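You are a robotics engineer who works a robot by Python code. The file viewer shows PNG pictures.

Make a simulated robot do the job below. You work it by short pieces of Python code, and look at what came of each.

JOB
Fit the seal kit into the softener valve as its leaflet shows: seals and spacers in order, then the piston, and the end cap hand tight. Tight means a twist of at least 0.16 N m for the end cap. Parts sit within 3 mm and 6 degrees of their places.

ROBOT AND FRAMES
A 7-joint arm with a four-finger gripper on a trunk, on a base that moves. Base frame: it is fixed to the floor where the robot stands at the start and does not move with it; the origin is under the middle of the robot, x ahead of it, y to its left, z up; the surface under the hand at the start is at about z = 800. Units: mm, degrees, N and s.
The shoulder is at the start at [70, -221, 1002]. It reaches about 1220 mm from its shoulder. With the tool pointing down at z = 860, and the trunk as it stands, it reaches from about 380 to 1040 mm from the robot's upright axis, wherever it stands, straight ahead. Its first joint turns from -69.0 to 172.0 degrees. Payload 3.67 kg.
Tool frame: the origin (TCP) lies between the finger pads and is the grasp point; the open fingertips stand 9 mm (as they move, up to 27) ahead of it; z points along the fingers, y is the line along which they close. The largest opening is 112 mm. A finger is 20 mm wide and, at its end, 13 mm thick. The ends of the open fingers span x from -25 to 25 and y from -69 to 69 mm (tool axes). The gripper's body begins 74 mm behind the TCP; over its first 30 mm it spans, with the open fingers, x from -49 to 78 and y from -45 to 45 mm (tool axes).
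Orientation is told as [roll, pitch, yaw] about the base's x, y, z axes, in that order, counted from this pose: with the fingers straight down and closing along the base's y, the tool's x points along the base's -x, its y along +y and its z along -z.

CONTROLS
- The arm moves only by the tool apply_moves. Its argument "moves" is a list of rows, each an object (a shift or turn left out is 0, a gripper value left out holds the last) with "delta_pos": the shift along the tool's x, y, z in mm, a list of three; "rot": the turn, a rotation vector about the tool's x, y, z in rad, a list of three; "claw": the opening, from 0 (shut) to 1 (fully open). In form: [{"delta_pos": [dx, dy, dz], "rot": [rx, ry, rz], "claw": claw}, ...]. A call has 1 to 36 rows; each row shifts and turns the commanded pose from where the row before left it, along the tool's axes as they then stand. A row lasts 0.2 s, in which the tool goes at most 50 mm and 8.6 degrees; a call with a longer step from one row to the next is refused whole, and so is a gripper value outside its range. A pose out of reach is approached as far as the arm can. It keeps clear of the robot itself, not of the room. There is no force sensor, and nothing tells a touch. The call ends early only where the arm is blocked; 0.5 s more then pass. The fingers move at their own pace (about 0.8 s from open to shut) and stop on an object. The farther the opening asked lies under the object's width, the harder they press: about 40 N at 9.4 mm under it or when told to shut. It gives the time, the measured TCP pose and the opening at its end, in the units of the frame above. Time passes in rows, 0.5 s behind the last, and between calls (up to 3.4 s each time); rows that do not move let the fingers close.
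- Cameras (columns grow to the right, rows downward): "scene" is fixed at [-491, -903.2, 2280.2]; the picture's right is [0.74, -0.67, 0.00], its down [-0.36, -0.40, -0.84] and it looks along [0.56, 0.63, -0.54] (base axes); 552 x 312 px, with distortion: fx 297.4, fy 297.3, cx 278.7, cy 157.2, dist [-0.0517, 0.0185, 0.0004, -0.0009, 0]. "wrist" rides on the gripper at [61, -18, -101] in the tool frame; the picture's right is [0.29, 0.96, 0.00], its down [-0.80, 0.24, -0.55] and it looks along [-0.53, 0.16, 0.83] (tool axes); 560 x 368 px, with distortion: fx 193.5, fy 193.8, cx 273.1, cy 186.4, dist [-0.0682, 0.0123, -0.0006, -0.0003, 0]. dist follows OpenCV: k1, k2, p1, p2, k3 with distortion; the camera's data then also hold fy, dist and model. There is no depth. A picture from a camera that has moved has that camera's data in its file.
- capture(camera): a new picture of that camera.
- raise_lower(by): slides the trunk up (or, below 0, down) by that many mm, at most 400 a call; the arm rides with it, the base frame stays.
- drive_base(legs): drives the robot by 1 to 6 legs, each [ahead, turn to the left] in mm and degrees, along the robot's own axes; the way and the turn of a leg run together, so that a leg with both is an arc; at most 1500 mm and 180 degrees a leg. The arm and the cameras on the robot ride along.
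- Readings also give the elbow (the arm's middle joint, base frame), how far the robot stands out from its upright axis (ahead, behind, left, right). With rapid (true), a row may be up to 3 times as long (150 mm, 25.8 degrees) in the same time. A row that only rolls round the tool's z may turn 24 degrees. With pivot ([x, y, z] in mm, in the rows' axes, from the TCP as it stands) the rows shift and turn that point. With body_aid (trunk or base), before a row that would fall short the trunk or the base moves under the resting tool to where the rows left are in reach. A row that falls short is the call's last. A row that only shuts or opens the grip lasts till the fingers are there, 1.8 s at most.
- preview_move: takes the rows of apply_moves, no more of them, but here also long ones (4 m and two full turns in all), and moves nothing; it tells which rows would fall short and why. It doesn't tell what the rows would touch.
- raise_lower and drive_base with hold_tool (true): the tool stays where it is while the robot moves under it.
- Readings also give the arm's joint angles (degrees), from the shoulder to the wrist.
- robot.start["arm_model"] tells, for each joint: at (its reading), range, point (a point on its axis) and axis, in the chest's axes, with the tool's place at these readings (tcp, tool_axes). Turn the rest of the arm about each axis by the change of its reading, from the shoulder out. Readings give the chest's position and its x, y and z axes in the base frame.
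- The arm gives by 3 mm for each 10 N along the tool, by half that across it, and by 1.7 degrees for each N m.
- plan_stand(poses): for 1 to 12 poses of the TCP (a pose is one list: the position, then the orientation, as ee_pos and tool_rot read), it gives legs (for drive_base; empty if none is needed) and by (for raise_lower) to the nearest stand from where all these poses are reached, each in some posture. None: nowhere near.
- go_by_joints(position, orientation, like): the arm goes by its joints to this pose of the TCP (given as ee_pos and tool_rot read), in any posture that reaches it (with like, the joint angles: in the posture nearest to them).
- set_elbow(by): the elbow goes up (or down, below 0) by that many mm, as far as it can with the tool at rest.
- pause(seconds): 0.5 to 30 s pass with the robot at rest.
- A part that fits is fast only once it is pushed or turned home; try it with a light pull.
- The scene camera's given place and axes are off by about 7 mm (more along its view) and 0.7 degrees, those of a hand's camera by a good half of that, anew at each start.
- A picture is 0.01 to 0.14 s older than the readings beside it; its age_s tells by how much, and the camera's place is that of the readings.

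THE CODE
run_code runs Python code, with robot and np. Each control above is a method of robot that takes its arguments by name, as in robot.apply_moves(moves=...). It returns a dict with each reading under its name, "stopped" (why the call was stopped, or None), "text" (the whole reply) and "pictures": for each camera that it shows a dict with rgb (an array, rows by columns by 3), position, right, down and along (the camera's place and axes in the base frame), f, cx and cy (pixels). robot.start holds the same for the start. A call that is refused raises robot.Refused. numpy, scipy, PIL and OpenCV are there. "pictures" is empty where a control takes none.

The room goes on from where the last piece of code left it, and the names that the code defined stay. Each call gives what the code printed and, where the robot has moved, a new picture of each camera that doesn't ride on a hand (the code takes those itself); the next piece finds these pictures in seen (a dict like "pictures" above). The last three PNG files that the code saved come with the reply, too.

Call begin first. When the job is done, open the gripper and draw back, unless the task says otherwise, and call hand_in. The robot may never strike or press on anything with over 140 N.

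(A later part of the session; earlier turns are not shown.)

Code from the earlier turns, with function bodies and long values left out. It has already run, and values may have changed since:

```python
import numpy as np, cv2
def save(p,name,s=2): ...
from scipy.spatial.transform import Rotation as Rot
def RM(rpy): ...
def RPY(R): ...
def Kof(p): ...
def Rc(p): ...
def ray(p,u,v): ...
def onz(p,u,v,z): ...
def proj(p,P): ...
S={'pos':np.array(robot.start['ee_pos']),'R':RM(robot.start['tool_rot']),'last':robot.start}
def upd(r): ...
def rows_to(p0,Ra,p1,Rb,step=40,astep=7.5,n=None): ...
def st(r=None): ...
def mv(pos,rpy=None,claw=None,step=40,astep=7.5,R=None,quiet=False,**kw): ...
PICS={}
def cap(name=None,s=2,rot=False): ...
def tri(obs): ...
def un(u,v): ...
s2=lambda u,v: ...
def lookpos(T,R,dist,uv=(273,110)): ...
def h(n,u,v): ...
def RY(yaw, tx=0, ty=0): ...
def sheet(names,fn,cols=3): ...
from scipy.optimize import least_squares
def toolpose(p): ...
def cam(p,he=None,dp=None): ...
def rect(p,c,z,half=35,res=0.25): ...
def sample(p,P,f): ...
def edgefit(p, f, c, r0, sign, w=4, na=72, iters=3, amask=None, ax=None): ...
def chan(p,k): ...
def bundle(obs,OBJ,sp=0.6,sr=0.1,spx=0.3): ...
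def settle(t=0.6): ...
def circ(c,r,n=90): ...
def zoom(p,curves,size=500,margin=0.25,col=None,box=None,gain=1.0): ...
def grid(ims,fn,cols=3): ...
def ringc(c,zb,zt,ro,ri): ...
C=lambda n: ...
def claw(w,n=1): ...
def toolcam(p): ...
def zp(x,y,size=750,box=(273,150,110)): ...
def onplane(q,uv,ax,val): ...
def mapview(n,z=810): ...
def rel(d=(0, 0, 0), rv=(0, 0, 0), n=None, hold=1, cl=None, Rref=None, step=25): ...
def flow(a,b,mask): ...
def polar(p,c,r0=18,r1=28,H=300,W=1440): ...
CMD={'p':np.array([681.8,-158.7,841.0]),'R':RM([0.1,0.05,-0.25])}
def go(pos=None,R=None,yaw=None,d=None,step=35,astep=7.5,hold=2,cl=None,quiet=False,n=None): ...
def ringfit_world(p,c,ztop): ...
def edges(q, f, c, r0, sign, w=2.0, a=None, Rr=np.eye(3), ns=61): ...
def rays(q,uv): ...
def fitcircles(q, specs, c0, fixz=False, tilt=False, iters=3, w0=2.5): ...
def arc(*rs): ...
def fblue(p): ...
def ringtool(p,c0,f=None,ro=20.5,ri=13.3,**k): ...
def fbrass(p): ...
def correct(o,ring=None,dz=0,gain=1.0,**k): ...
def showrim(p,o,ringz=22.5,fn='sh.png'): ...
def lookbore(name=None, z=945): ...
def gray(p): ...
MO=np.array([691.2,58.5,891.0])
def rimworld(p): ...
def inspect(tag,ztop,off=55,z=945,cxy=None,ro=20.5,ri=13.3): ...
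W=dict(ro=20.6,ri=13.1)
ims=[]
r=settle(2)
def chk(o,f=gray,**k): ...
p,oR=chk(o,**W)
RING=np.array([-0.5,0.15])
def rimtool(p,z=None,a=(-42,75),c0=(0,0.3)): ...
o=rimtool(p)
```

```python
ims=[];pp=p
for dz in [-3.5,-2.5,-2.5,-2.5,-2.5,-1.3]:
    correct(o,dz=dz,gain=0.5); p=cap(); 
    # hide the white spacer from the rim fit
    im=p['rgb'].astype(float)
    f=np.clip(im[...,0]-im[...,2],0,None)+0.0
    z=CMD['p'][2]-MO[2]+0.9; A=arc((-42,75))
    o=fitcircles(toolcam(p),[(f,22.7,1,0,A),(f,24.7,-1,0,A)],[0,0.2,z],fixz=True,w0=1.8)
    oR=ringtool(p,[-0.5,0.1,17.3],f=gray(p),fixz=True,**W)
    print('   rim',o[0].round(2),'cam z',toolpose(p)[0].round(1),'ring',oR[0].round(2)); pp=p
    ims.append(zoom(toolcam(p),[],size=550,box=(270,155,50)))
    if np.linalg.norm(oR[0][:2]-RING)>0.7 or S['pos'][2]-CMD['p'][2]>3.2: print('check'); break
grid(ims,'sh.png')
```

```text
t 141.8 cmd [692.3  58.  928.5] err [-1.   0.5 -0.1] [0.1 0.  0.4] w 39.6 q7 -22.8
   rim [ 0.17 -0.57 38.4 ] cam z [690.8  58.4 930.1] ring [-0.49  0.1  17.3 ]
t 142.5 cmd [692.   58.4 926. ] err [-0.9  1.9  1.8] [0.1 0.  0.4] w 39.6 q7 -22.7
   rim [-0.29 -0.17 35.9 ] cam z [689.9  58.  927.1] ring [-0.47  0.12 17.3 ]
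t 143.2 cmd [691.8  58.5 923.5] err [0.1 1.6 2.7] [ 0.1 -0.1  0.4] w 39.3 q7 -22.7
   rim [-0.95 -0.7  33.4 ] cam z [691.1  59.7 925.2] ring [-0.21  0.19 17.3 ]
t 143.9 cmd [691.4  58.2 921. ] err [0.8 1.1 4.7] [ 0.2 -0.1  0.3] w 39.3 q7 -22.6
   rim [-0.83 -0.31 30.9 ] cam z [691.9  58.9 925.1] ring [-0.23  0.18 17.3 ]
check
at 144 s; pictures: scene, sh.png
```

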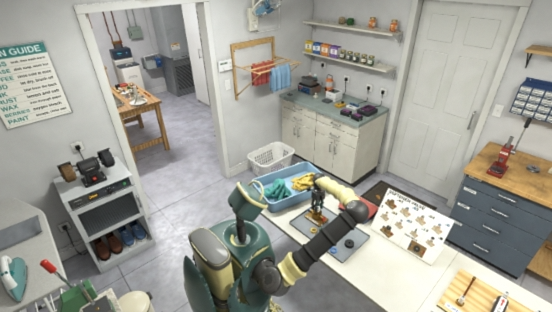

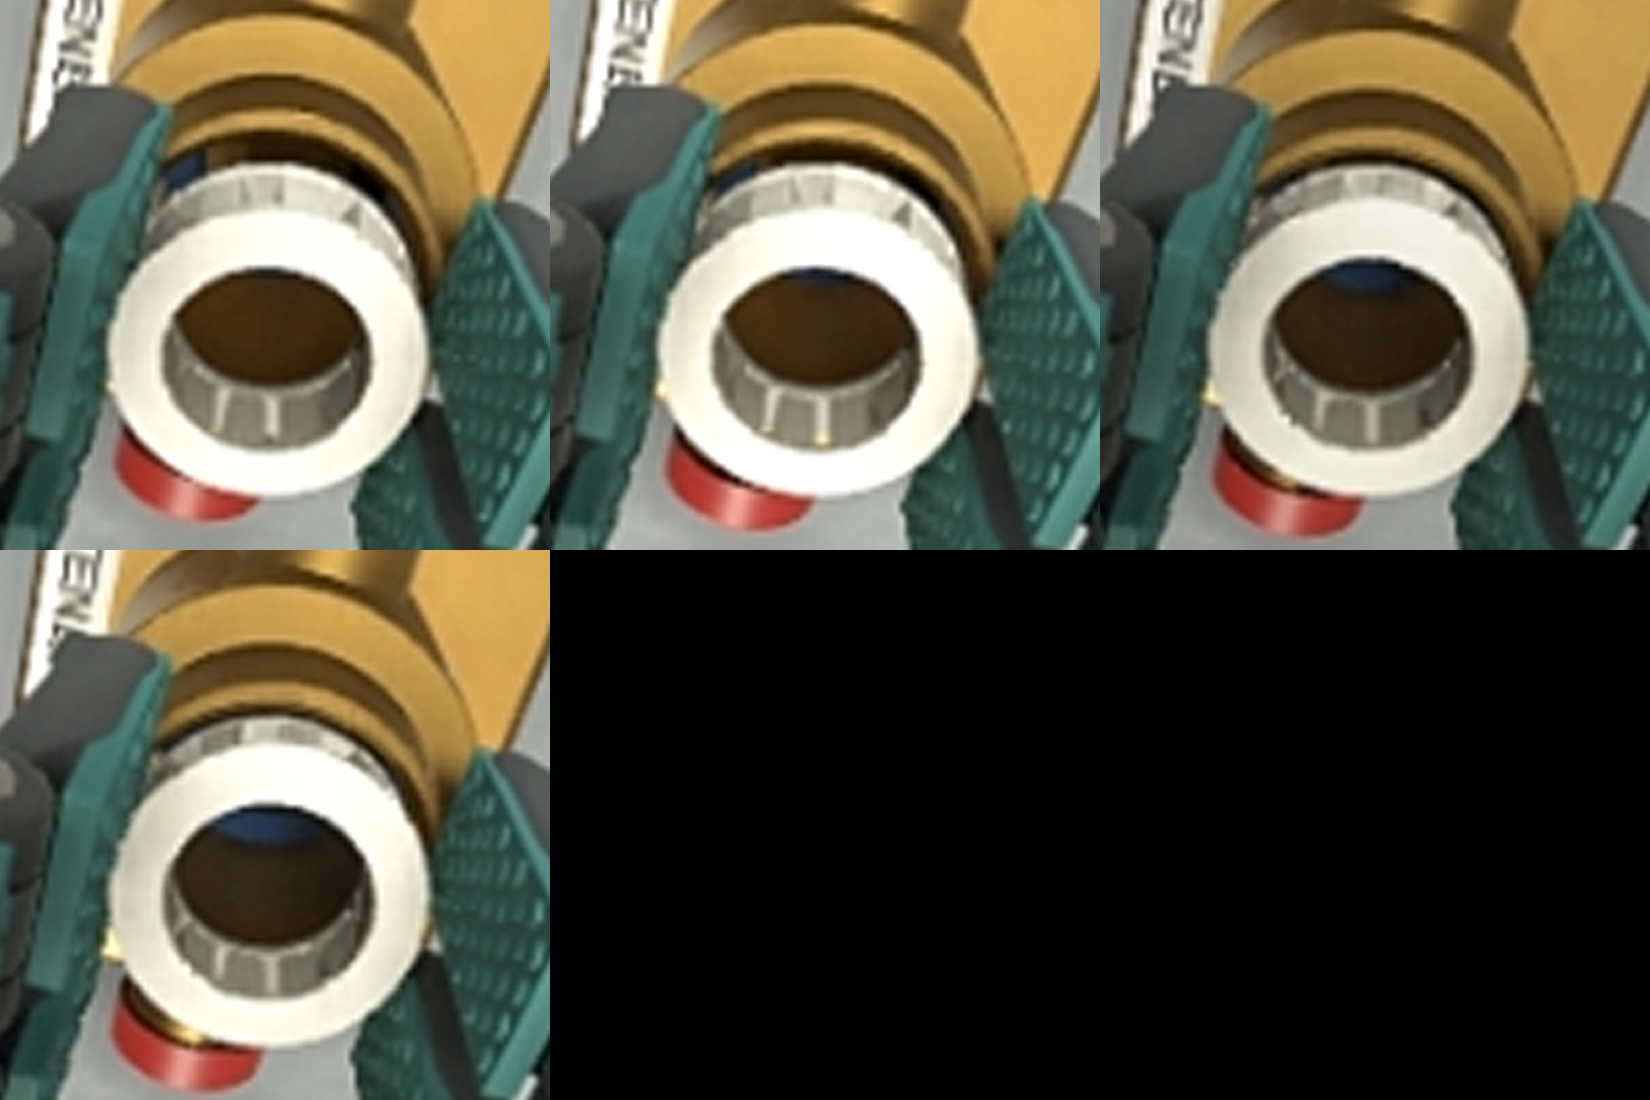

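```python
pc_=p
go(d=[0,0,9],step=3); p=cap()
def spacerfit(p,h=17,c0=(-0.5,0.1,17.3),f=None):
    f=gray(p) if f is None else f
    return fitcircles(toolcam(p),[(f,20.6,-1,0,arc((-50,60),(130,230))),(f,13.1,1,0,arc((0,360)))],c0,tilt=True,iters=4)
o1=spacerfit(pc_);o2=spacerfit(p); print(o1,o2, spacerfit(pp if False else PICS['w'],c0=(0,0.9,36)))
def tcirc(o,dz,r,n=50):
    Rr=Rot.from_rotvec(np.radians([o[1][0],o[1][1],0])).as_matrix(); return circ([0,0,dz],r,n)@Rr.T+o[0]
orim=rimtool(p); print(orim,toolpose(p)[0])
grid([zoom(toolcam(x),[tcirc(oo,0,20.5),tcirc(oo,17,20.5),tcirc(oo,17,13.3)],size=750,box=(270,160,45)) for x,oo in((pc_,o1),(p,o2))],'sh.png',2)
```

```text
t 145.0 cmd [691.4  58.2 930. ] err [-0.1  1.1 -0.2] [0.1 0.1 0.2] w 39.3 q7 -22.8
(array([ 1.55438536, -0.15712098, 15.57765692]), array([ 0.23017668, -3.64065463]), 0.1452149380161032, 191) (array([ 1.56355584, -0.14632563, 15.64299737]), array([ 0.36238933, -4.02755734]), 0.1317247109342521, 191) (array([ 0.6104786 ,  0.69501036, 34.29525689]), array([0.24131275, 1.92620751]), 0.11894170106983104, 191)
(array([ 0.33613767,  0.68893135, 39.9       ]), array([0., 0.]), 0.13832089535057968, 70) [689.74436481  58.8333905  929.68786527]
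at 145 s; pictures: scene, sh.png
```

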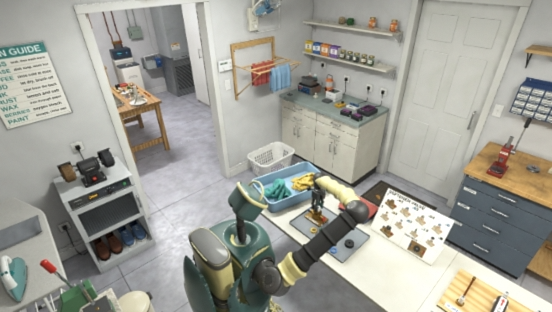

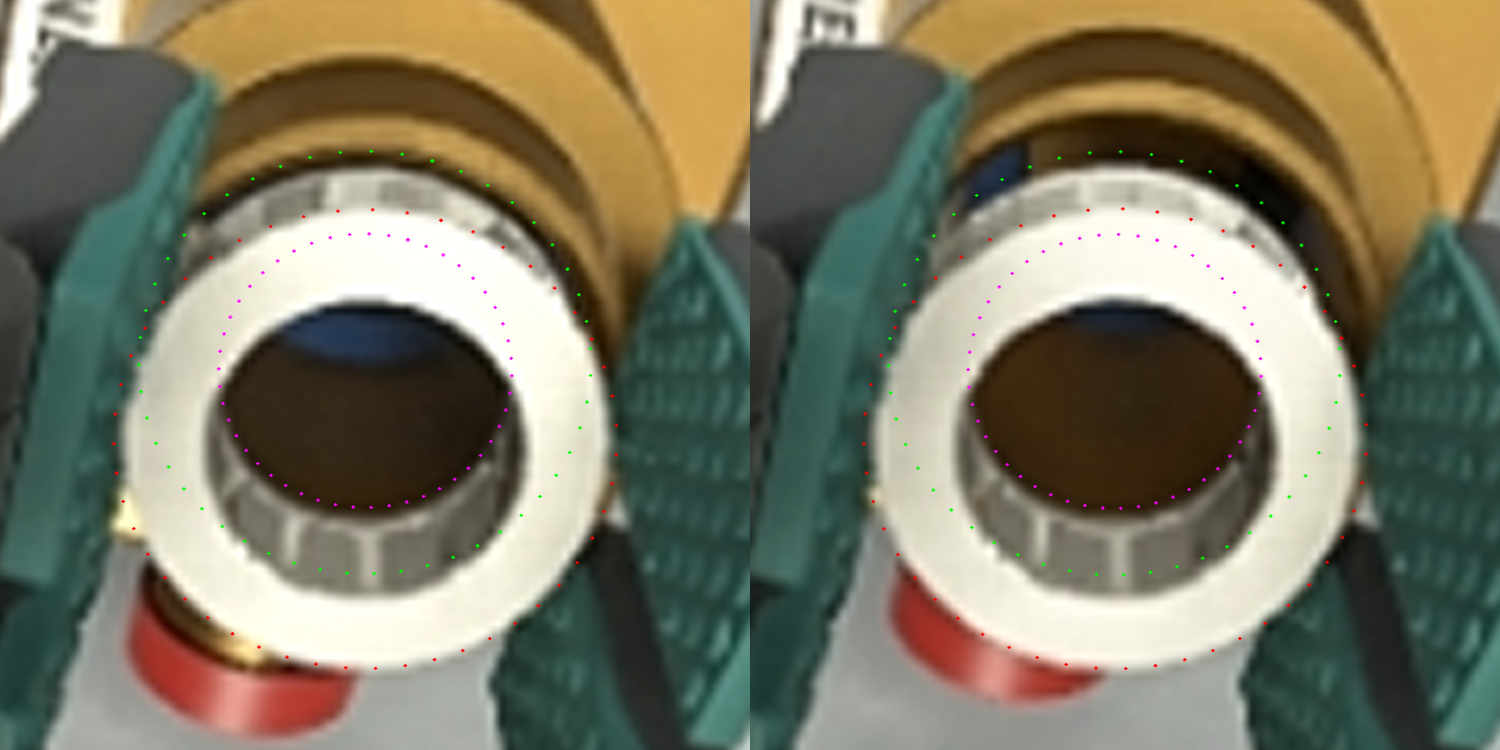

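```python
def spacerfit(p,h=17,c0=(1,0.1,17.3),f=None,t0=0,**k):
    f=gray(p) if f is None else f
    q=toolcam(p)
    sp=[(f,20.6,-1,0,arc((-40,50),(130,230))),(f,13.1,1,0,arc((0,360))),(f,20.5,-1,h,arc((-35,45))),(f,13.2,1,h,arc((130,215)))]
    return fitcircles2(q,sp,c0,t0,**k)
def fitcircles2(q,specs,c0,t0=0,iters=4,w0=1.5):
    x=np.r_[np.array(c0,float),0,np.radians(t0)]; o=np.array(q['position'])
    for it in range(iters):
        Rr=Rot.from_rotvec([x[3],x[4],0]).as_matrix();E=[]
        for f,r,sg,dz,a in specs:
            uv,gm,aa=edges(q,f,x[:3]+Rr[:,2]*dz,r,sg,w=w0 if it==0 else 1.2,a=a,Rr=Rr)
            k=gm>0.3*np.median(gm); E.append((rays(q,uv[k]),r,dz))
        def res(xx):
            n=Rot.from_rotvec([xx[3],xx[4],0]).as_matrix()[:,2];out=[]
            for d,r,dz in E:
                c=xx[:3]+n*dz; P=o+d*(((c-o)@n)/(d@n))[:,None]; out.append(np.linalg.norm(P-c,axis=1)-r)
            return np.concatenate(out)
        s=least_squares(res,x,loss='cauchy',f_scale=0.2); x=s.x
    return x[:3],np.degrees(x[3:]),float(np.median(abs(s.fun))),len(s.fun)
o2=spacerfit(p,t0=-7,c0=(0.8,0.1,17)); print(o2)
print(spacerfit(PICS['w'],c0=(0,0.9,36)))
grid([zoom(toolcam(p),[tcirc(o2,0,20.5),tcirc(o2,17,20.5),tcirc(o2,17,13.3),tcirc(o2,0,13.3)],size=750,box=(270,160,45))],'sh.png',1)
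```

```text
(array([ 0.5887185 ,  0.09241075, 17.51817491]), array([-0.5056334 , -7.89190441]), 0.15654309086489615, 240)
(array([-0.26921023,  0.99138861, 36.36010977]), array([-0.27614324, -0.98478256]), 0.13358988589333975, 240)
at 145 s; pictures: sh.png
```

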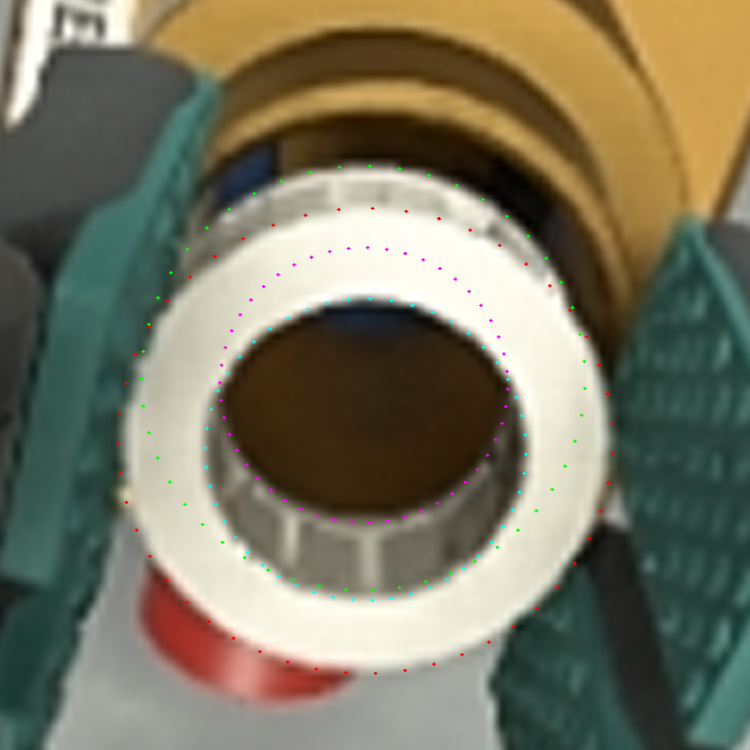

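```python
def rimw(p,zcam=None,a=(-42,75)):
    # rim centre in the tool frame, plane level in the world
    t,Rt=toolpose(p); z=(0.5*(t[2]+S['pos'][2]) if zcam is None else zcam)-MO[2]
    q=toolcam(p); Rv=RM([0,0,RPY(Rt)[2]]); Rl=Rv.T@Rt   # tool -> level tool axes
    q2=dict(q); q2['position']=Rl@q['position']
    for k in('right','down','along'): q2[k]=Rl@q[k]
    f=fbrass(p); A=arc(a)
    o=fitcircles(q2,[(f,22.7,1,0,A),(f,24.7,-1,0,A)],[RIMG[0],RIMG[1],z],fixz=True,w0=1.7)
    return o,Rl,q2
RIMG=np.array([0.3,0.4])
def status(oS,h=17,f=None,show=True):
    global RIMG
    p=cap(); oS=spacerfit(p,h=h,c0=oS[0],t0=oS[1][1],f=None if f is None else f(p)); o,Rl,q2=rimw(p); RIMG=o[0][:2]
    Rr=Rot.from_rotvec(np.radians([oS[1][0],oS[1][1],0])).as_matrix(); b=Rl@(oS[0]+Rr[:,2]*h); n=Rl@Rr[:,2]
    print('   rim',o[0].round(2),round(o[2],2),'bottom-rim',(b-o[0]).round(2),'tilt',np.degrees(n[:2]).round(1),'in hand',oS[0].round(1),oS[1].round(1))
    im=zoom(q2,[circ(o[0],22.7,40),tcirc(oS,h,20.5,40)@Rl.T],size=550,box=(270,155,50))
    return oS,b-o[0],im
def tmove(x=0,y=0,z=0,**k):  # level tool axes, z down
    Rv=RM([0,0,RPY(CMD['R'])[2]]); return go(d=Rv@np.array([x,y,z]),step=3,**k)
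ims=[]
oS,e,im=status(o2); ims.append(im)
tmove(-e[0]-1.0,-e[1],2); oS,e,im=status(oS); ims.append(im)
tmove(0.5*(-e[0]-0.7),-0.5*e[1],min(-e[2],3)); oS,e,im=status(oS); ims.append(im)
grid(ims,'sh.png')
```

```text
rim [ 0.72  0.48 38.74] 0.14 bottom-rim [-2.38 -0.31 -4.36] tilt [-7.7  0.3] in hand [ 0.6  0.1 17.5] [-0.5 -7.9]
t 145.8 cmd [691.7  59.6 928. ] err [-0.2  1.5  1.3] [0.1 0.1 0.3] w 39.3 q7 -22.7
   rim [-1.52  0.51 37.88] 0.17 bottom-rim [-0.22 -0.24 -3.44] tilt [-8.   0.5] in hand [ 0.6  0.1 17.6] [-0.5 -8.2]
t 146.6 cmd [691.8  59.4 925. ] err [-1.3  0.5  0.5] [0.1 0.1 0.2] w 39.3 q7 -22.6
   rim [-0.58  0.04 34.31] 0.21 bottom-rim [-1.23  0.28  0.17] tilt [-8.1  0.7] in hand [ 0.6  0.1 17.7] [-0.6 -8.2]
at 147 s; pictures: scene, sh.png
```

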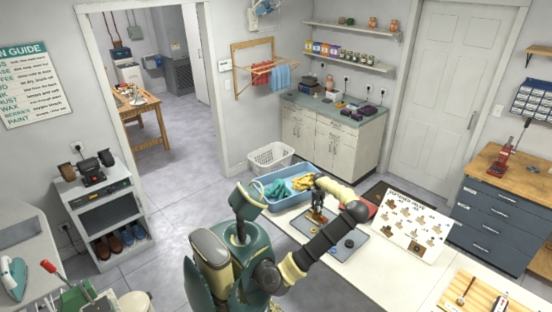

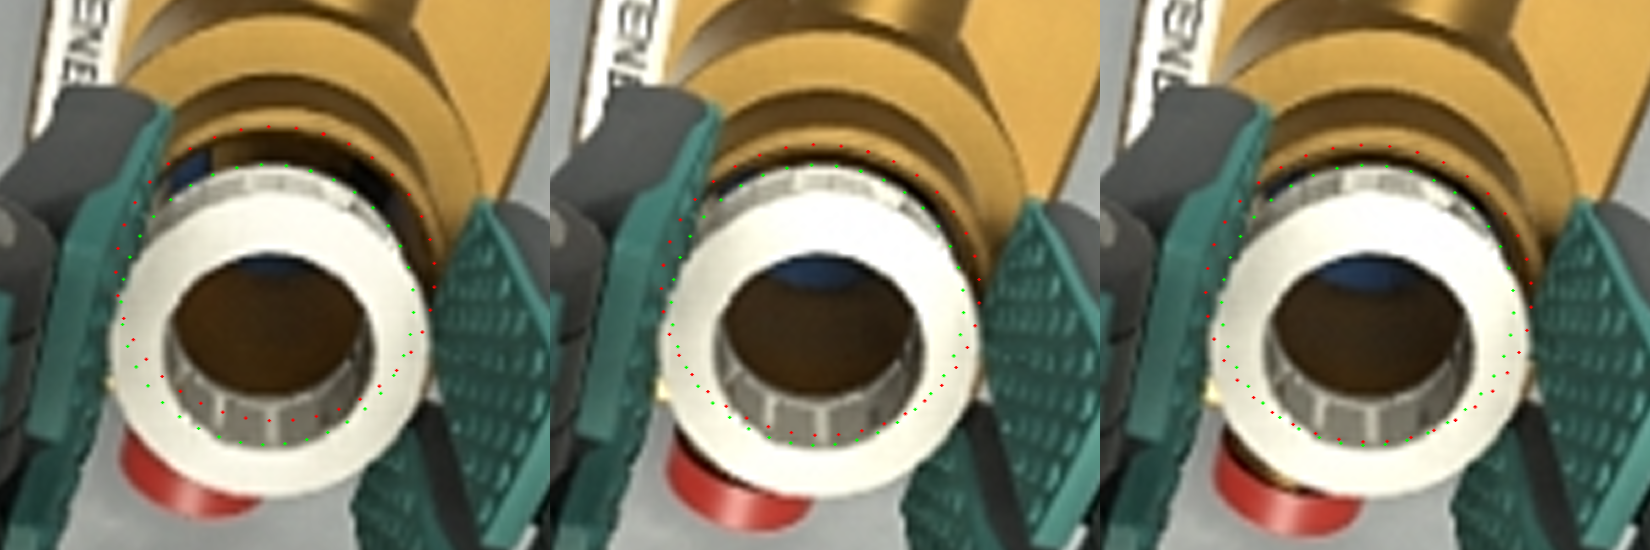

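```python
ims=[]
tmove(1.8,-0.2,0); oS,e,im=status(oS); ims.append(im)
tmove(0.5*(0.5-e[0]),-0.4*e[1],2); oS,e,im=status(oS); ims.append(im)
tmove(0,-0.4*e[1],2); oS,e,im=status(oS); ims.append(im)
grid(ims,'sh.png')
```

```text
t 147.3 cmd [691.6  61.2 925. ] err [-0.9 -0.4  1.3] [0.1 0.1 0.2] w 39.3 q7 -22.5
   rim [-2.55  0.74 34.71] 0.13 bottom-rim [ 0.63 -0.47 -0.11] tilt [-8.2  0.4] in hand [ 0.5  0.1 17.8] [-0.4 -8.3]
t 148.0 cmd [691.8  61.1 923. ] err [-0.9 -0.4  0.5] [0.1 0.1 0.3] w 39.3 q7 -22.5
   rim [-2.05  0.39 32.46] 0.12 bottom-rim [ 0.21 -0.05  2.06] tilt [-8.   0.6] in hand [ 0.5  0.1 17.7] [-0.5 -8.2]
t 148.7 cmd [691.8  61.1 921. ] err [0.3 0.1 1.7] [0.1 0.1 0.2] w 39.3 q7 -22.5
   rim [-2.48 -0.12 31.11] 0.13 bottom-rim [1.05 0.21 2.71] tilt [-7.7  0.3] in hand [ 0.8  0.  17. ] [-0.4 -7.8]
at 149 s; pictures: scene, sh.png
```

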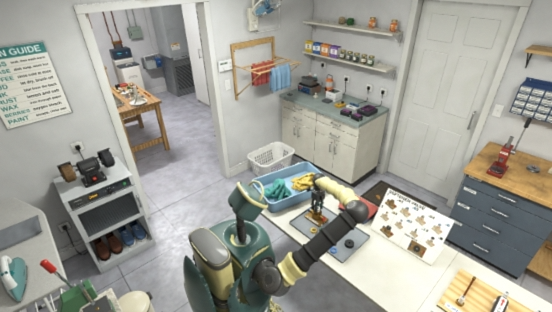

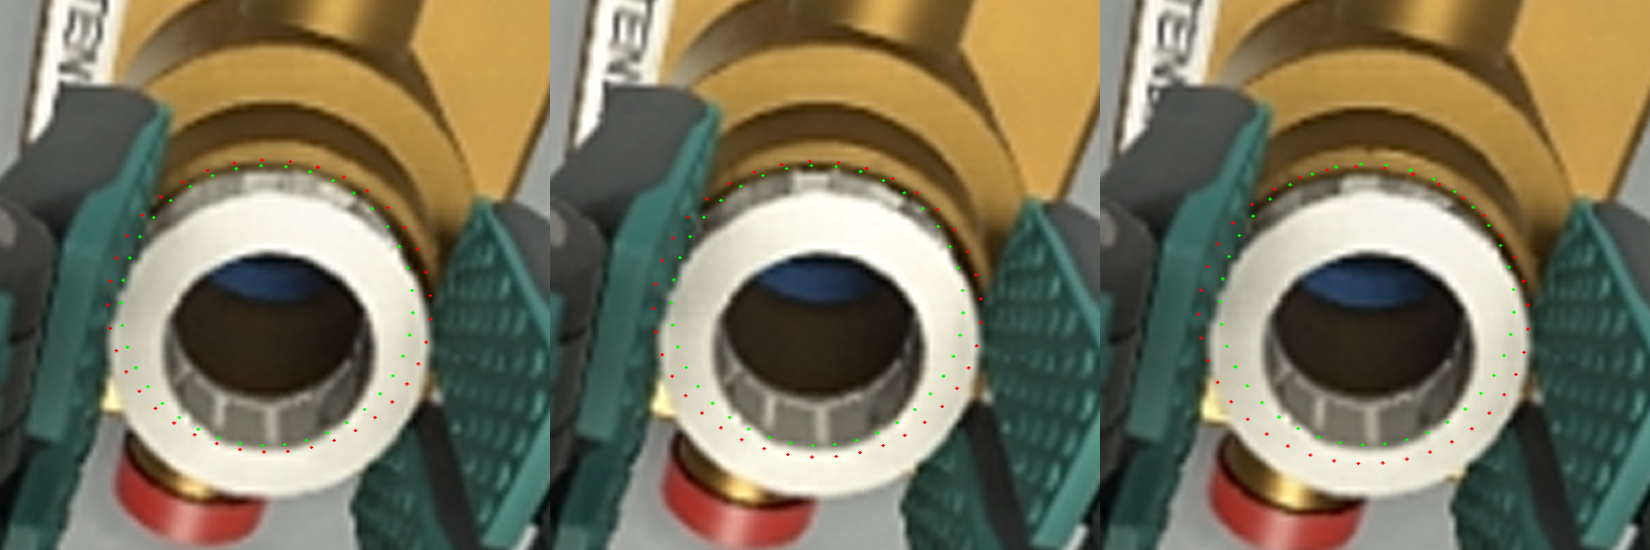

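```python
def pivot(ptool,rvdeg,d=(0,0,0),n=3,**k):
    R1=CMD['R']@Rot.from_rotvec(np.radians(rvdeg)).as_matrix()
    Rv=RM([0,0,RPY(CMD['R'])[2]])
    return go(CMD['p']+CMD['R']@ptool-R1@ptool+Rv@np.array(d,float),R=R1,n=n,**k)
ims=[]
b=np.array([-1.7,0.2,34.4])
def status2(oS):
    global RIMG
    p=cap(); o,Rl,q2=rimw(p); RIMG=o[0][:2]
    oT=ringtool(p,[0.5,0.1,17.6],f=gray(p),tilt=True,**W)
    print('   rim',o[0].round(2),'nominal bottom-rim',(Rl@b-o[0]).round(2),'top fit',oT[0].round(1),oT[1].round(1))
    return zoom(q2,[circ(o[0],22.7,40)],size=550,box=(270,155,50))
pivot(b,[0,3.5,0],d=(-0.4,0,1.2)); RIMG=RIMG+[2.1,0]; ims.append(status2(oS))
pivot(b,[0,3.5,0],d=(-0.2,0,0.8)); RIMG=RIMG+[2.1,0]; ims.append(status2(oS))
tmove(0,0,1.5); ims.append(status2(oS))
grid(ims,'sh.png')
```

```text
t 149.9 cmd [691.8  58.6 919.8] err [-0.6  0.3  2.1] [ 0.1 -0.1  0.3] w 39.3 q7 -22.8
   rim [-0.71  0.31 30.45] nominal bottom-rim [ 1.15 -0.02  3.98] top fit [ 1.4 -0.1 16. ] [-0.4 -4.9]
t 151.0 cmd [691.8  56.3 919. ] err [-0.6 -0.2 -0.1] [ 0.  -0.   0.2] w 39.3 q7 -23.4
   rim [ 2.17  0.14 28.32] nominal bottom-rim [0.33 0.07 6.03] top fit [ 1.4 -0.1 16. ] [-0.1 -4.9]
t 151.7 cmd [691.8  56.3 917.5] err [-0.6 -0.2  1.4] [-0.1 -0.   0.2] w 39.3 q7 -23.4
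   rim [ 2.18  0.14 28.28] nominal bottom-rim [0.32 0.08 6.08] top fit [ 1.3 -0.1 16.1] [ 0.1 -5.1]
at 152 s; pictures: scene, sh.png
```

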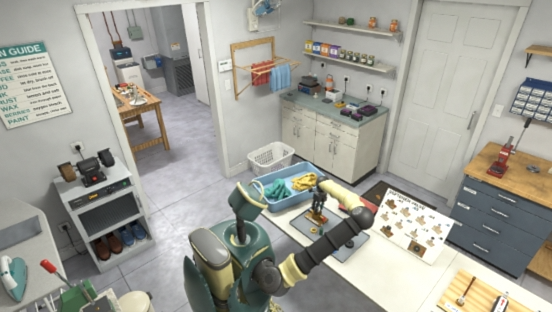

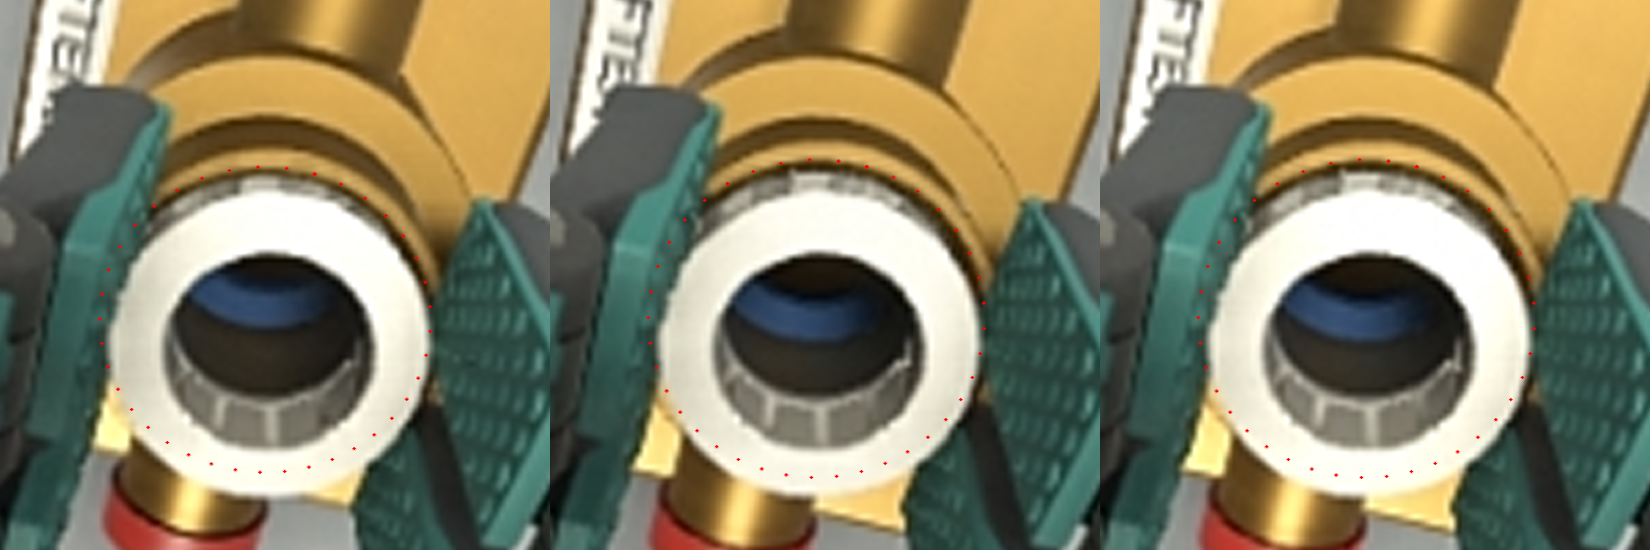

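```python
r=claw(47,3); print(r['width']); pa=cap()
go(d=[0,0,25],step=10,cl=60); go(yaw=-90,cl=100)
qs=inspect('i2_',857.5)
```

```text
46.9
t 154.4 cmd [691.8  56.3 942.5] err [-1.1  0.8  1.1] [ 0.  -0.   0.2] w 60.1 q7 -23.9
t 155.5 cmd [691.8  56.3 942.5] err [-0.4  0.8  0.1] [ 0.  -0.2  0.1] w 100.1 q7 -22.9
at 160 s; pictures: scene, sh.png
```

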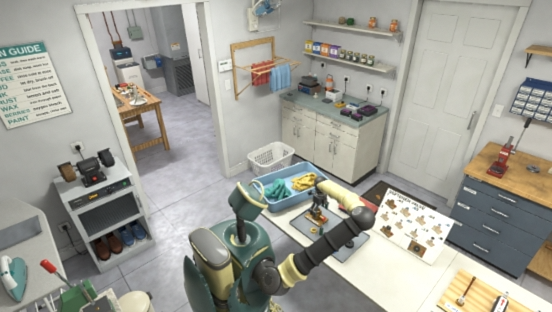

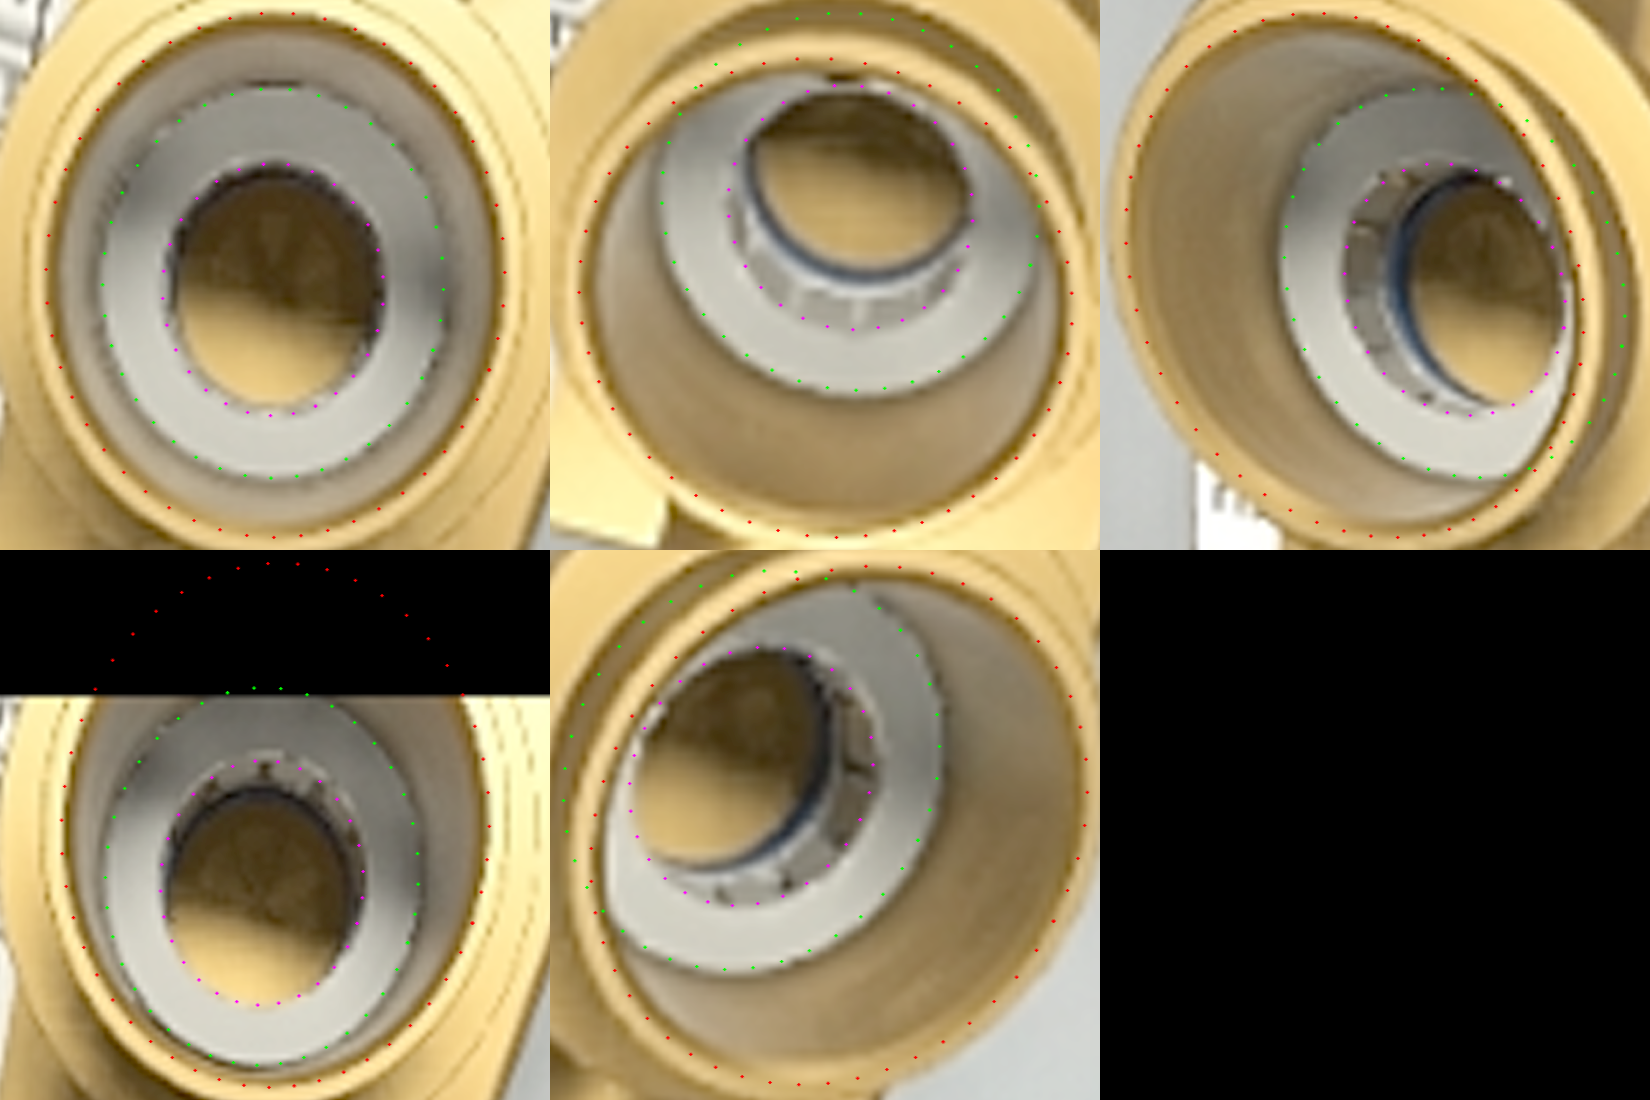

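```python
RING=np.array([0,0.25])
go([640,-60,960],cl=50)
go([593.8,-119,940]); go([593.8,-119,880],step=20); go([593.8,-119,848],step=10)
p=cap('w'); o=ringtool(p,[0,0,37.5]); print(o, ringtool(p,[0,0,38],fixz=True))
```

```text
t 161.6 cmd [640. -60. 960.] err [0.6 0.2 0.5] [ 0.  -0.1  0.3] w 49.4 q7 -24.5
t 162.8 cmd [ 593.8 -119.   940. ] err [-0.8 -0.1  0.3] [ 0.  -0.1  0.3] w 49.4 q7 -23.6
t 163.8 cmd [ 593.8 -119.   880. ] err [0.4 0.3 1.3] [-0.1 -0.1  0.3] w 49.4 q7 -21.3
t 165.1 cmd [ 593.8 -119.   848. ] err [ 0.4 -1.1  0.5] [-0.1 -0.   0.3] w 49.4 q7 -19.9
(array([ 1.27734998, -0.60889465, 36.73163361]), array([0., 0.]), 0.190538928003547, 200) (array([ 0.71435543, -0.44362344, 38.        ]), array([0., 0.]), 0.1737077890546086, 200)
at 165 s; pictures: scene, w.png
```

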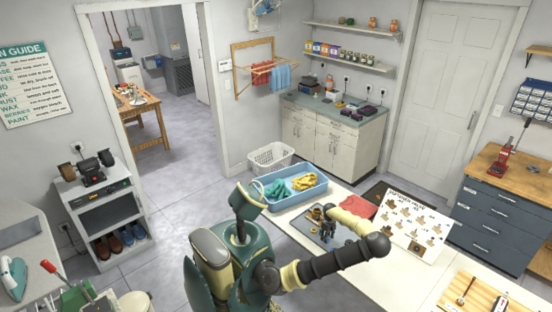

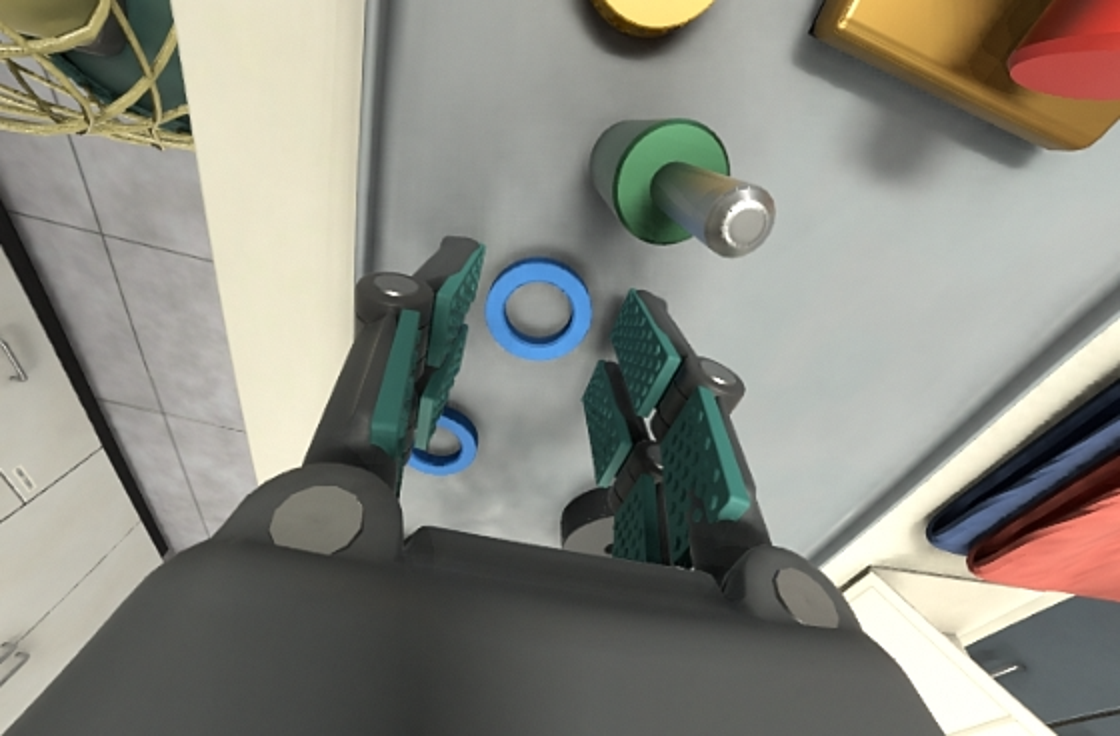

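```python
def zmeas(p): return 0.5*(toolpose(p)[0][2]+S['pos'][2])
def pick_seal(o,cl=32):
    correct(o,dz=838-CMD['p'][2],gain=0.7); p=cap(); o=ringtool(p,[0,0.2,27]); print(o[0].round(2),zmeas(p))
    correct(o,dz=833.5-CMD['p'][2],gain=0.5); p=cap(); o=ringtool(p,[0,0.2,22.5]); print(o[0].round(2),zmeas(p))
    return p,o
p,o=pick_seal(ringtool(p,[0,0,37.5],fixz=True))
grid([zoom(toolcam(p),[],size=550,box=(270,165,60))],'sh.png',1)
```

```text
t 166.2 cmd [ 593.3 -118.4  838. ] err [ 0.  -0.4  1. ] [-0.1 -0.1  0.3] w 49.4 q7 -19.4
[ 0.71 -0.07 26.83] 838.7016896074343
t 167.2 cmd [ 593.1 -118.   833.5] err [-0.1  0.6 -0.1] [-0.1 -0.1  0.3] w 49.4 q7 -19.1
[-0.25  0.33 22.59] 833.1357799243675
at 167 s; pictures: scene, sh.png
```

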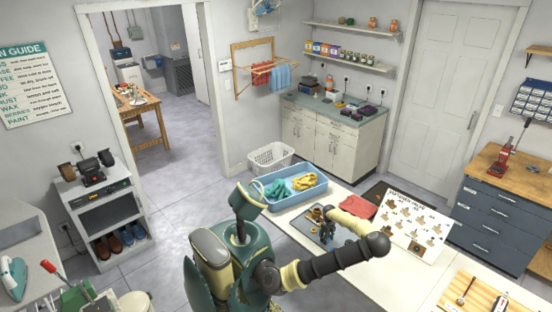

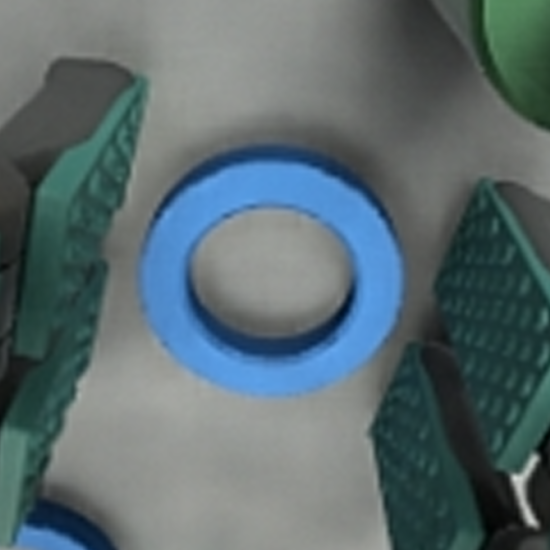

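```python
claw(44); r=claw(32,3); print(r['width']); p,o=chk(o,f=fblue); pg=p
go(d=[0,0,4],step=2); p,o=chk(o,f=fblue)
go(d=[0,-10,0]); p,o=chk(o,f=fblue)
go(d=[0,0,12],step=4); p,o=chk(o,f=fblue)
grid([zoom(toolcam(x),[],size=550,box=(270,165,45)) for x in(pg,p)],'sh.png',2)
```

```text
38.9
   ring [-0.12  0.19 22.53] 0.16 w 38.9
t 170.1 cmd [ 593.1 -118.   837.5] err [-0.6 -1.   0.5] [0.  0.  0.3] w 38.9 q7 -19.3
   ring [-0.13  0.21 22.6 ] 0.15 w 38.9
t 170.9 cmd [ 593.1 -128.   837.5] err [-0.7 -0.2  0.5] [0.  0.  0.3] w 38.9 q7 -20.1
   ring [-0.09  0.2  22.53] 0.14 w 38.9
t 171.9 cmd [ 593.1 -128.   849.5] err [-0.6 -1.5 -0.2] [0.  0.  0.3] w 38.9 q7 -20.6
   ring [-0.24  0.25 22.83] 0.11 w 38.9
at 172 s; pictures: scene, sh.png
```

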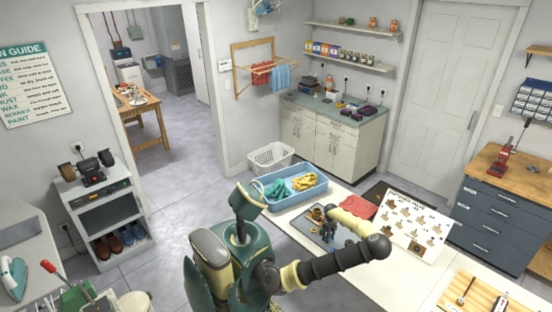

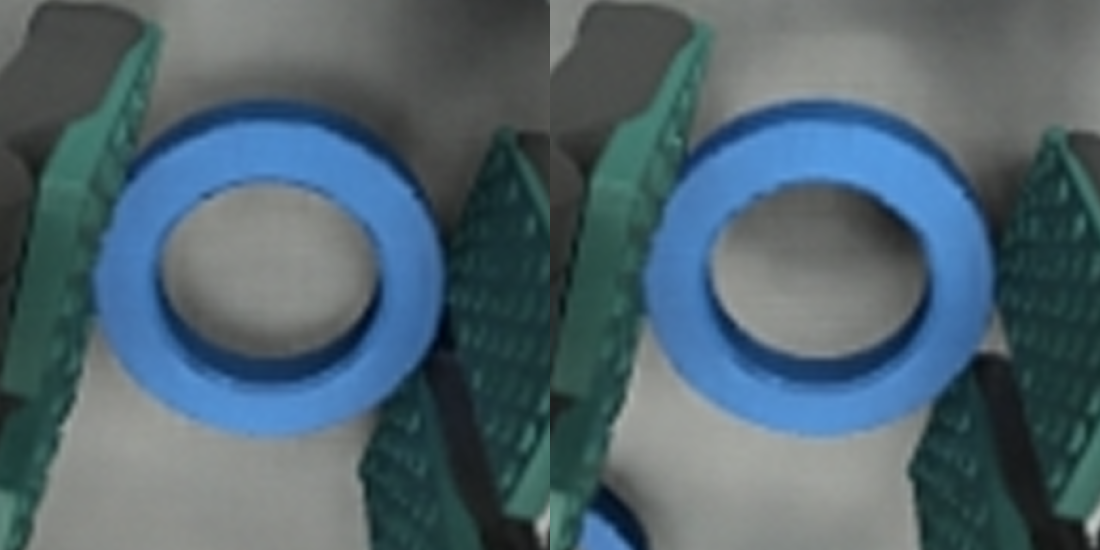

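```python
go([593,-128,955],step=14); go([692.0,58.0,955],step=16); go([692.0,58.0,926],step=8)
RIMG=np.array([0,0.2])
def sealstat(ring):
    global RIMG
    p=cap(); o,Rl,q2=rimw(p); RIMG=o[0][:2]
    oR=ringtool(p,ring,fixz=True); b=Rl@(np.array(ring)+[0,0,6])
    e=b-o[0]; print('   rim',o[0].round(2),round(o[2],2),'bottom-rim',e.round(2),'ring',oR[0].round(2),round(oR[2],2),'w',S['last']['width'])
    return e,zoom(q2,[circ(o[0],22.7,40)],size=550,box=(270,155,50))
ring=[-0.12,0.2,22.6]; ims=[]
e,im=sealstat(ring); ims.append(im)
tmove(-0.7*e[0],-0.7*e[1],3); e,im=sealstat(ring); ims.append(im)
tmove(-0.6*e[0],-0.6*e[1],min(2.2,-e[2]-1.0)); e,im=sealstat(ring); ims.append(im)
grid(ims,'sh.png')
```

```text
t 174.2 cmd [ 593. -128.  955.] err [ 0.1 -1.7  0.2] [0.  0.  0.3] w 38.9 q7 -24.9
t 177.5 cmd [692.  58. 955.] err [-1.   1.   2.1] [ 0.  -0.1  0.3] w 38.9 q7 -23.6
t 178.9 cmd [692.  58. 926.] err [-0.1  0.5 -0.2] [0.  0.  0.3] w 38.9 q7 -22.7
   rim [ 0.88 -0.29 35.23] 0.12 bottom-rim [-1.01  0.54 -6.63] ring [-0.07  0.22 22.6 ] 0.16 w 38.9
t 179.8 cmd [691.6  58.7 923. ] err [-0.4  1.3  2.5] [0.  0.  0.3] w 38.9 q7 -22.6
   rim [-0.45  0.13 33.95] 0.11 bottom-rim [ 0.34  0.1  -5.35] ring [-0.07  0.26 22.6 ] 0.16 w 38.9
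t 180.5 cmd [691.6  58.5 920.8] err [1.5 0.9 0.5] [0.  0.  0.3] w 38.9 q7 -22.5
   rim [-0.05 -0.23 30.58] 0.14 bottom-rim [-0.11  0.4  -1.98] ring [-0.07  0.26 22.6 ] 0.17 w 38.9
at 181 s; pictures: scene, sh.png
```

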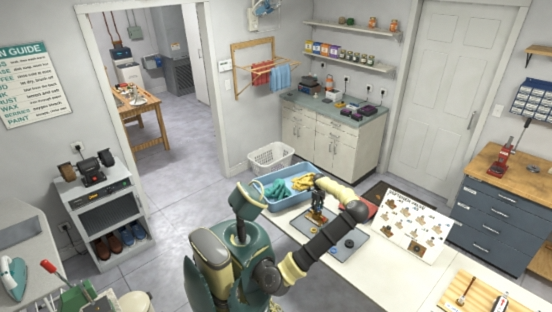

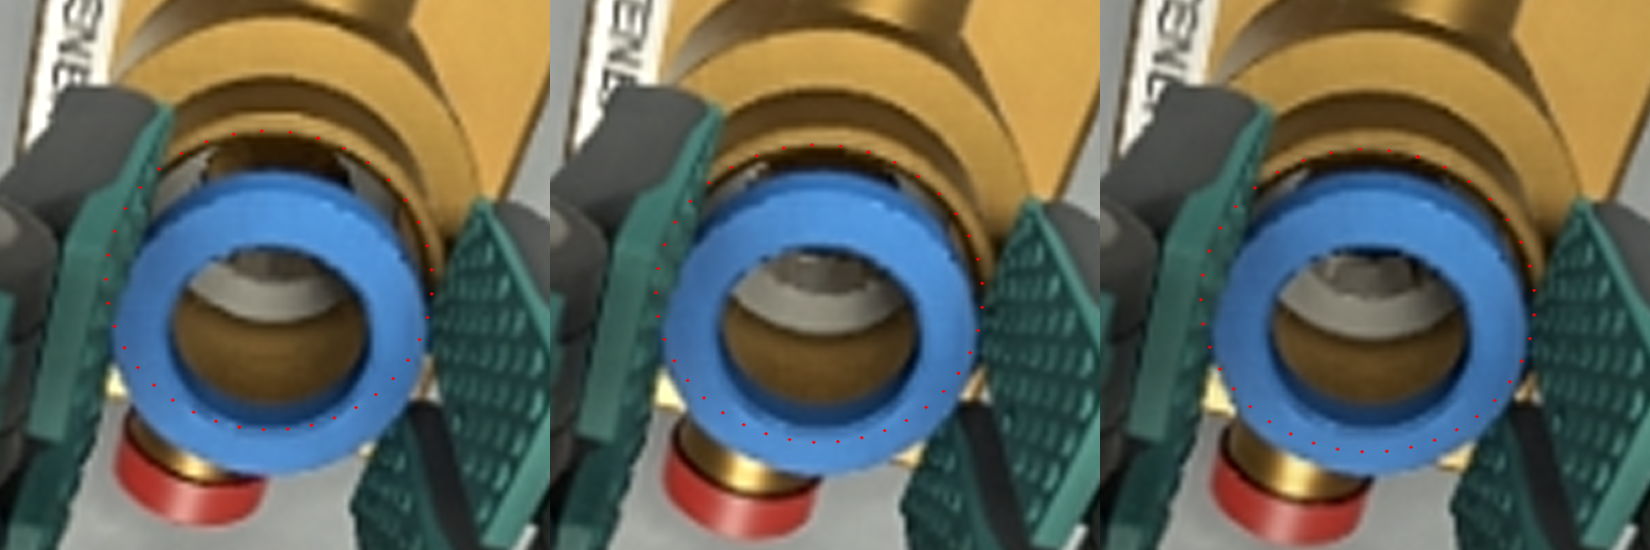

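```python
ims=[]
for dz in [1.3,1.3,1.3]:
    tmove(-0.5*e[0],-0.5*e[1],dz); e,im=sealstat(ring); ims.append(im)
    if np.hypot(e[0],e[1])>0.9: print('off'); break
grid(ims,'sh.png')
```

```text
t 181.2 cmd [691.4  58.6 919.5] err [0.  0.8 1.2] [0.  0.  0.3] w 38.9 q7 -22.4
   rim [-0.6   0.47 29.61] 0.13 bottom-rim [ 0.47 -0.27 -1.01] ring [-0.08  0.28 22.6 ] 0.15 w 38.9
t 181.9 cmd [691.5  58.3 918.2] err [0.4 1.2 1.7] [0.  0.  0.3] w 38.9 q7 -22.4
   rim [-0.61  0.34 28.93] 0.12 bottom-rim [ 0.5  -0.17 -0.33] ring [-0.09  0.26 22.6 ] 0.13 w 38.9
t 182.6 cmd [691.6  58.1 916.9] err [0.  1.3 0.8] [0.  0.  0.3] w 38.9 q7 -22.4
   rim [-0.21  0.14 27.19] 0.08 bottom-rim [0.06 0.08 1.41] ring [-0.1   0.28 22.6 ] 0.15 w 38.9
at 183 s; pictures: scene, sh.png
```

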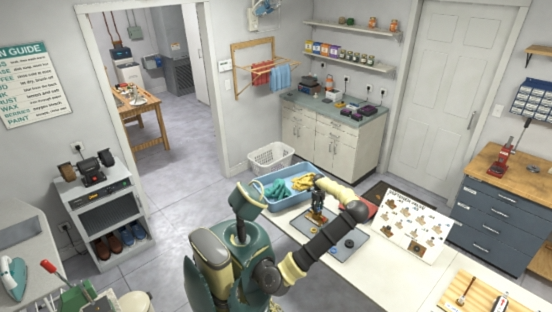

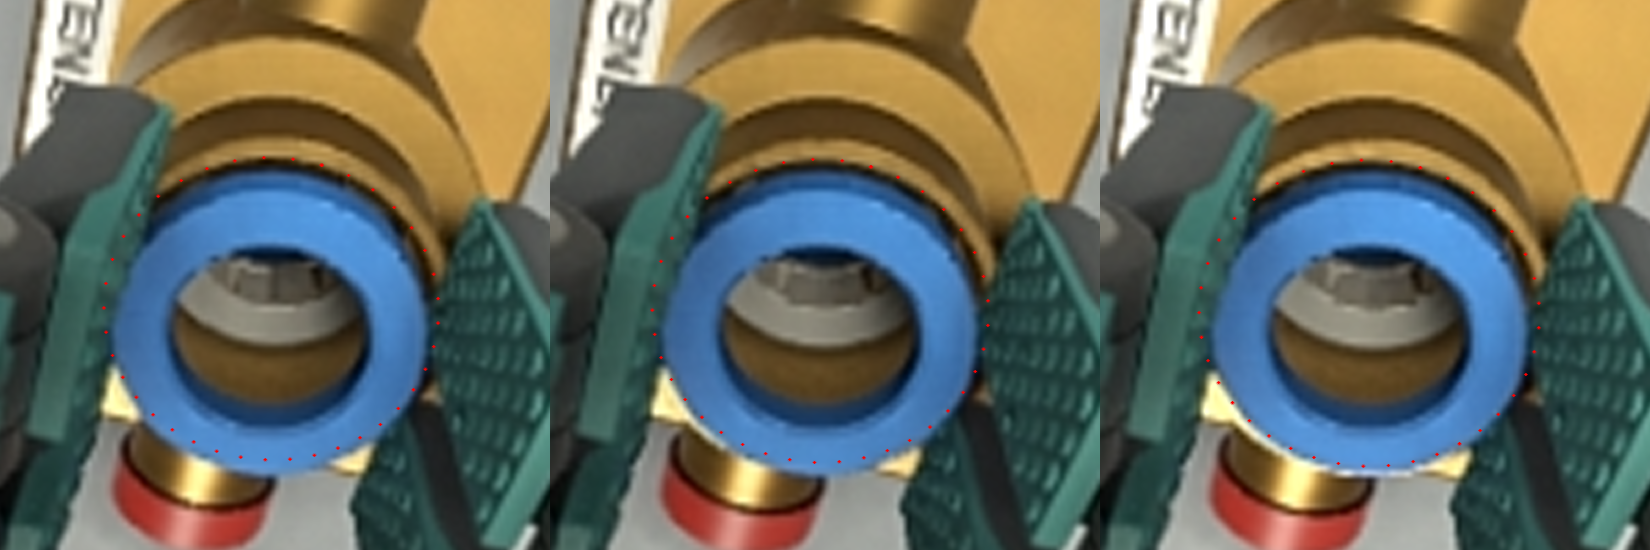

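```python
tmove(0,0,0.8); e,im=sealstat(ring)
if np.hypot(e[0],e[1])<0.65:
    r=claw(47,3); print(r['width'])
    go(d=[0,0,25],step=10,cl=60); claw(100)
    qs=inspect('i3_',864)
```

```text
t 183.3 cmd [691.6  58.1 916.1] err [0.  1.3 1.6] [0.  0.  0.3] w 38.9 q7 -22.4
   rim [-0.21  0.14 27.19] 0.08 bottom-rim [0.06 0.09 1.41] ring [-0.09  0.29 22.6 ] 0.15 w 38.9
46.6
t 185.8 cmd [691.6  58.1 941.1] err [-0.4  0.7  1.6] [0.1 0.1 0.2] w 60.1 q7 -23.1
at 192 s; pictures: scene, sh.png
```

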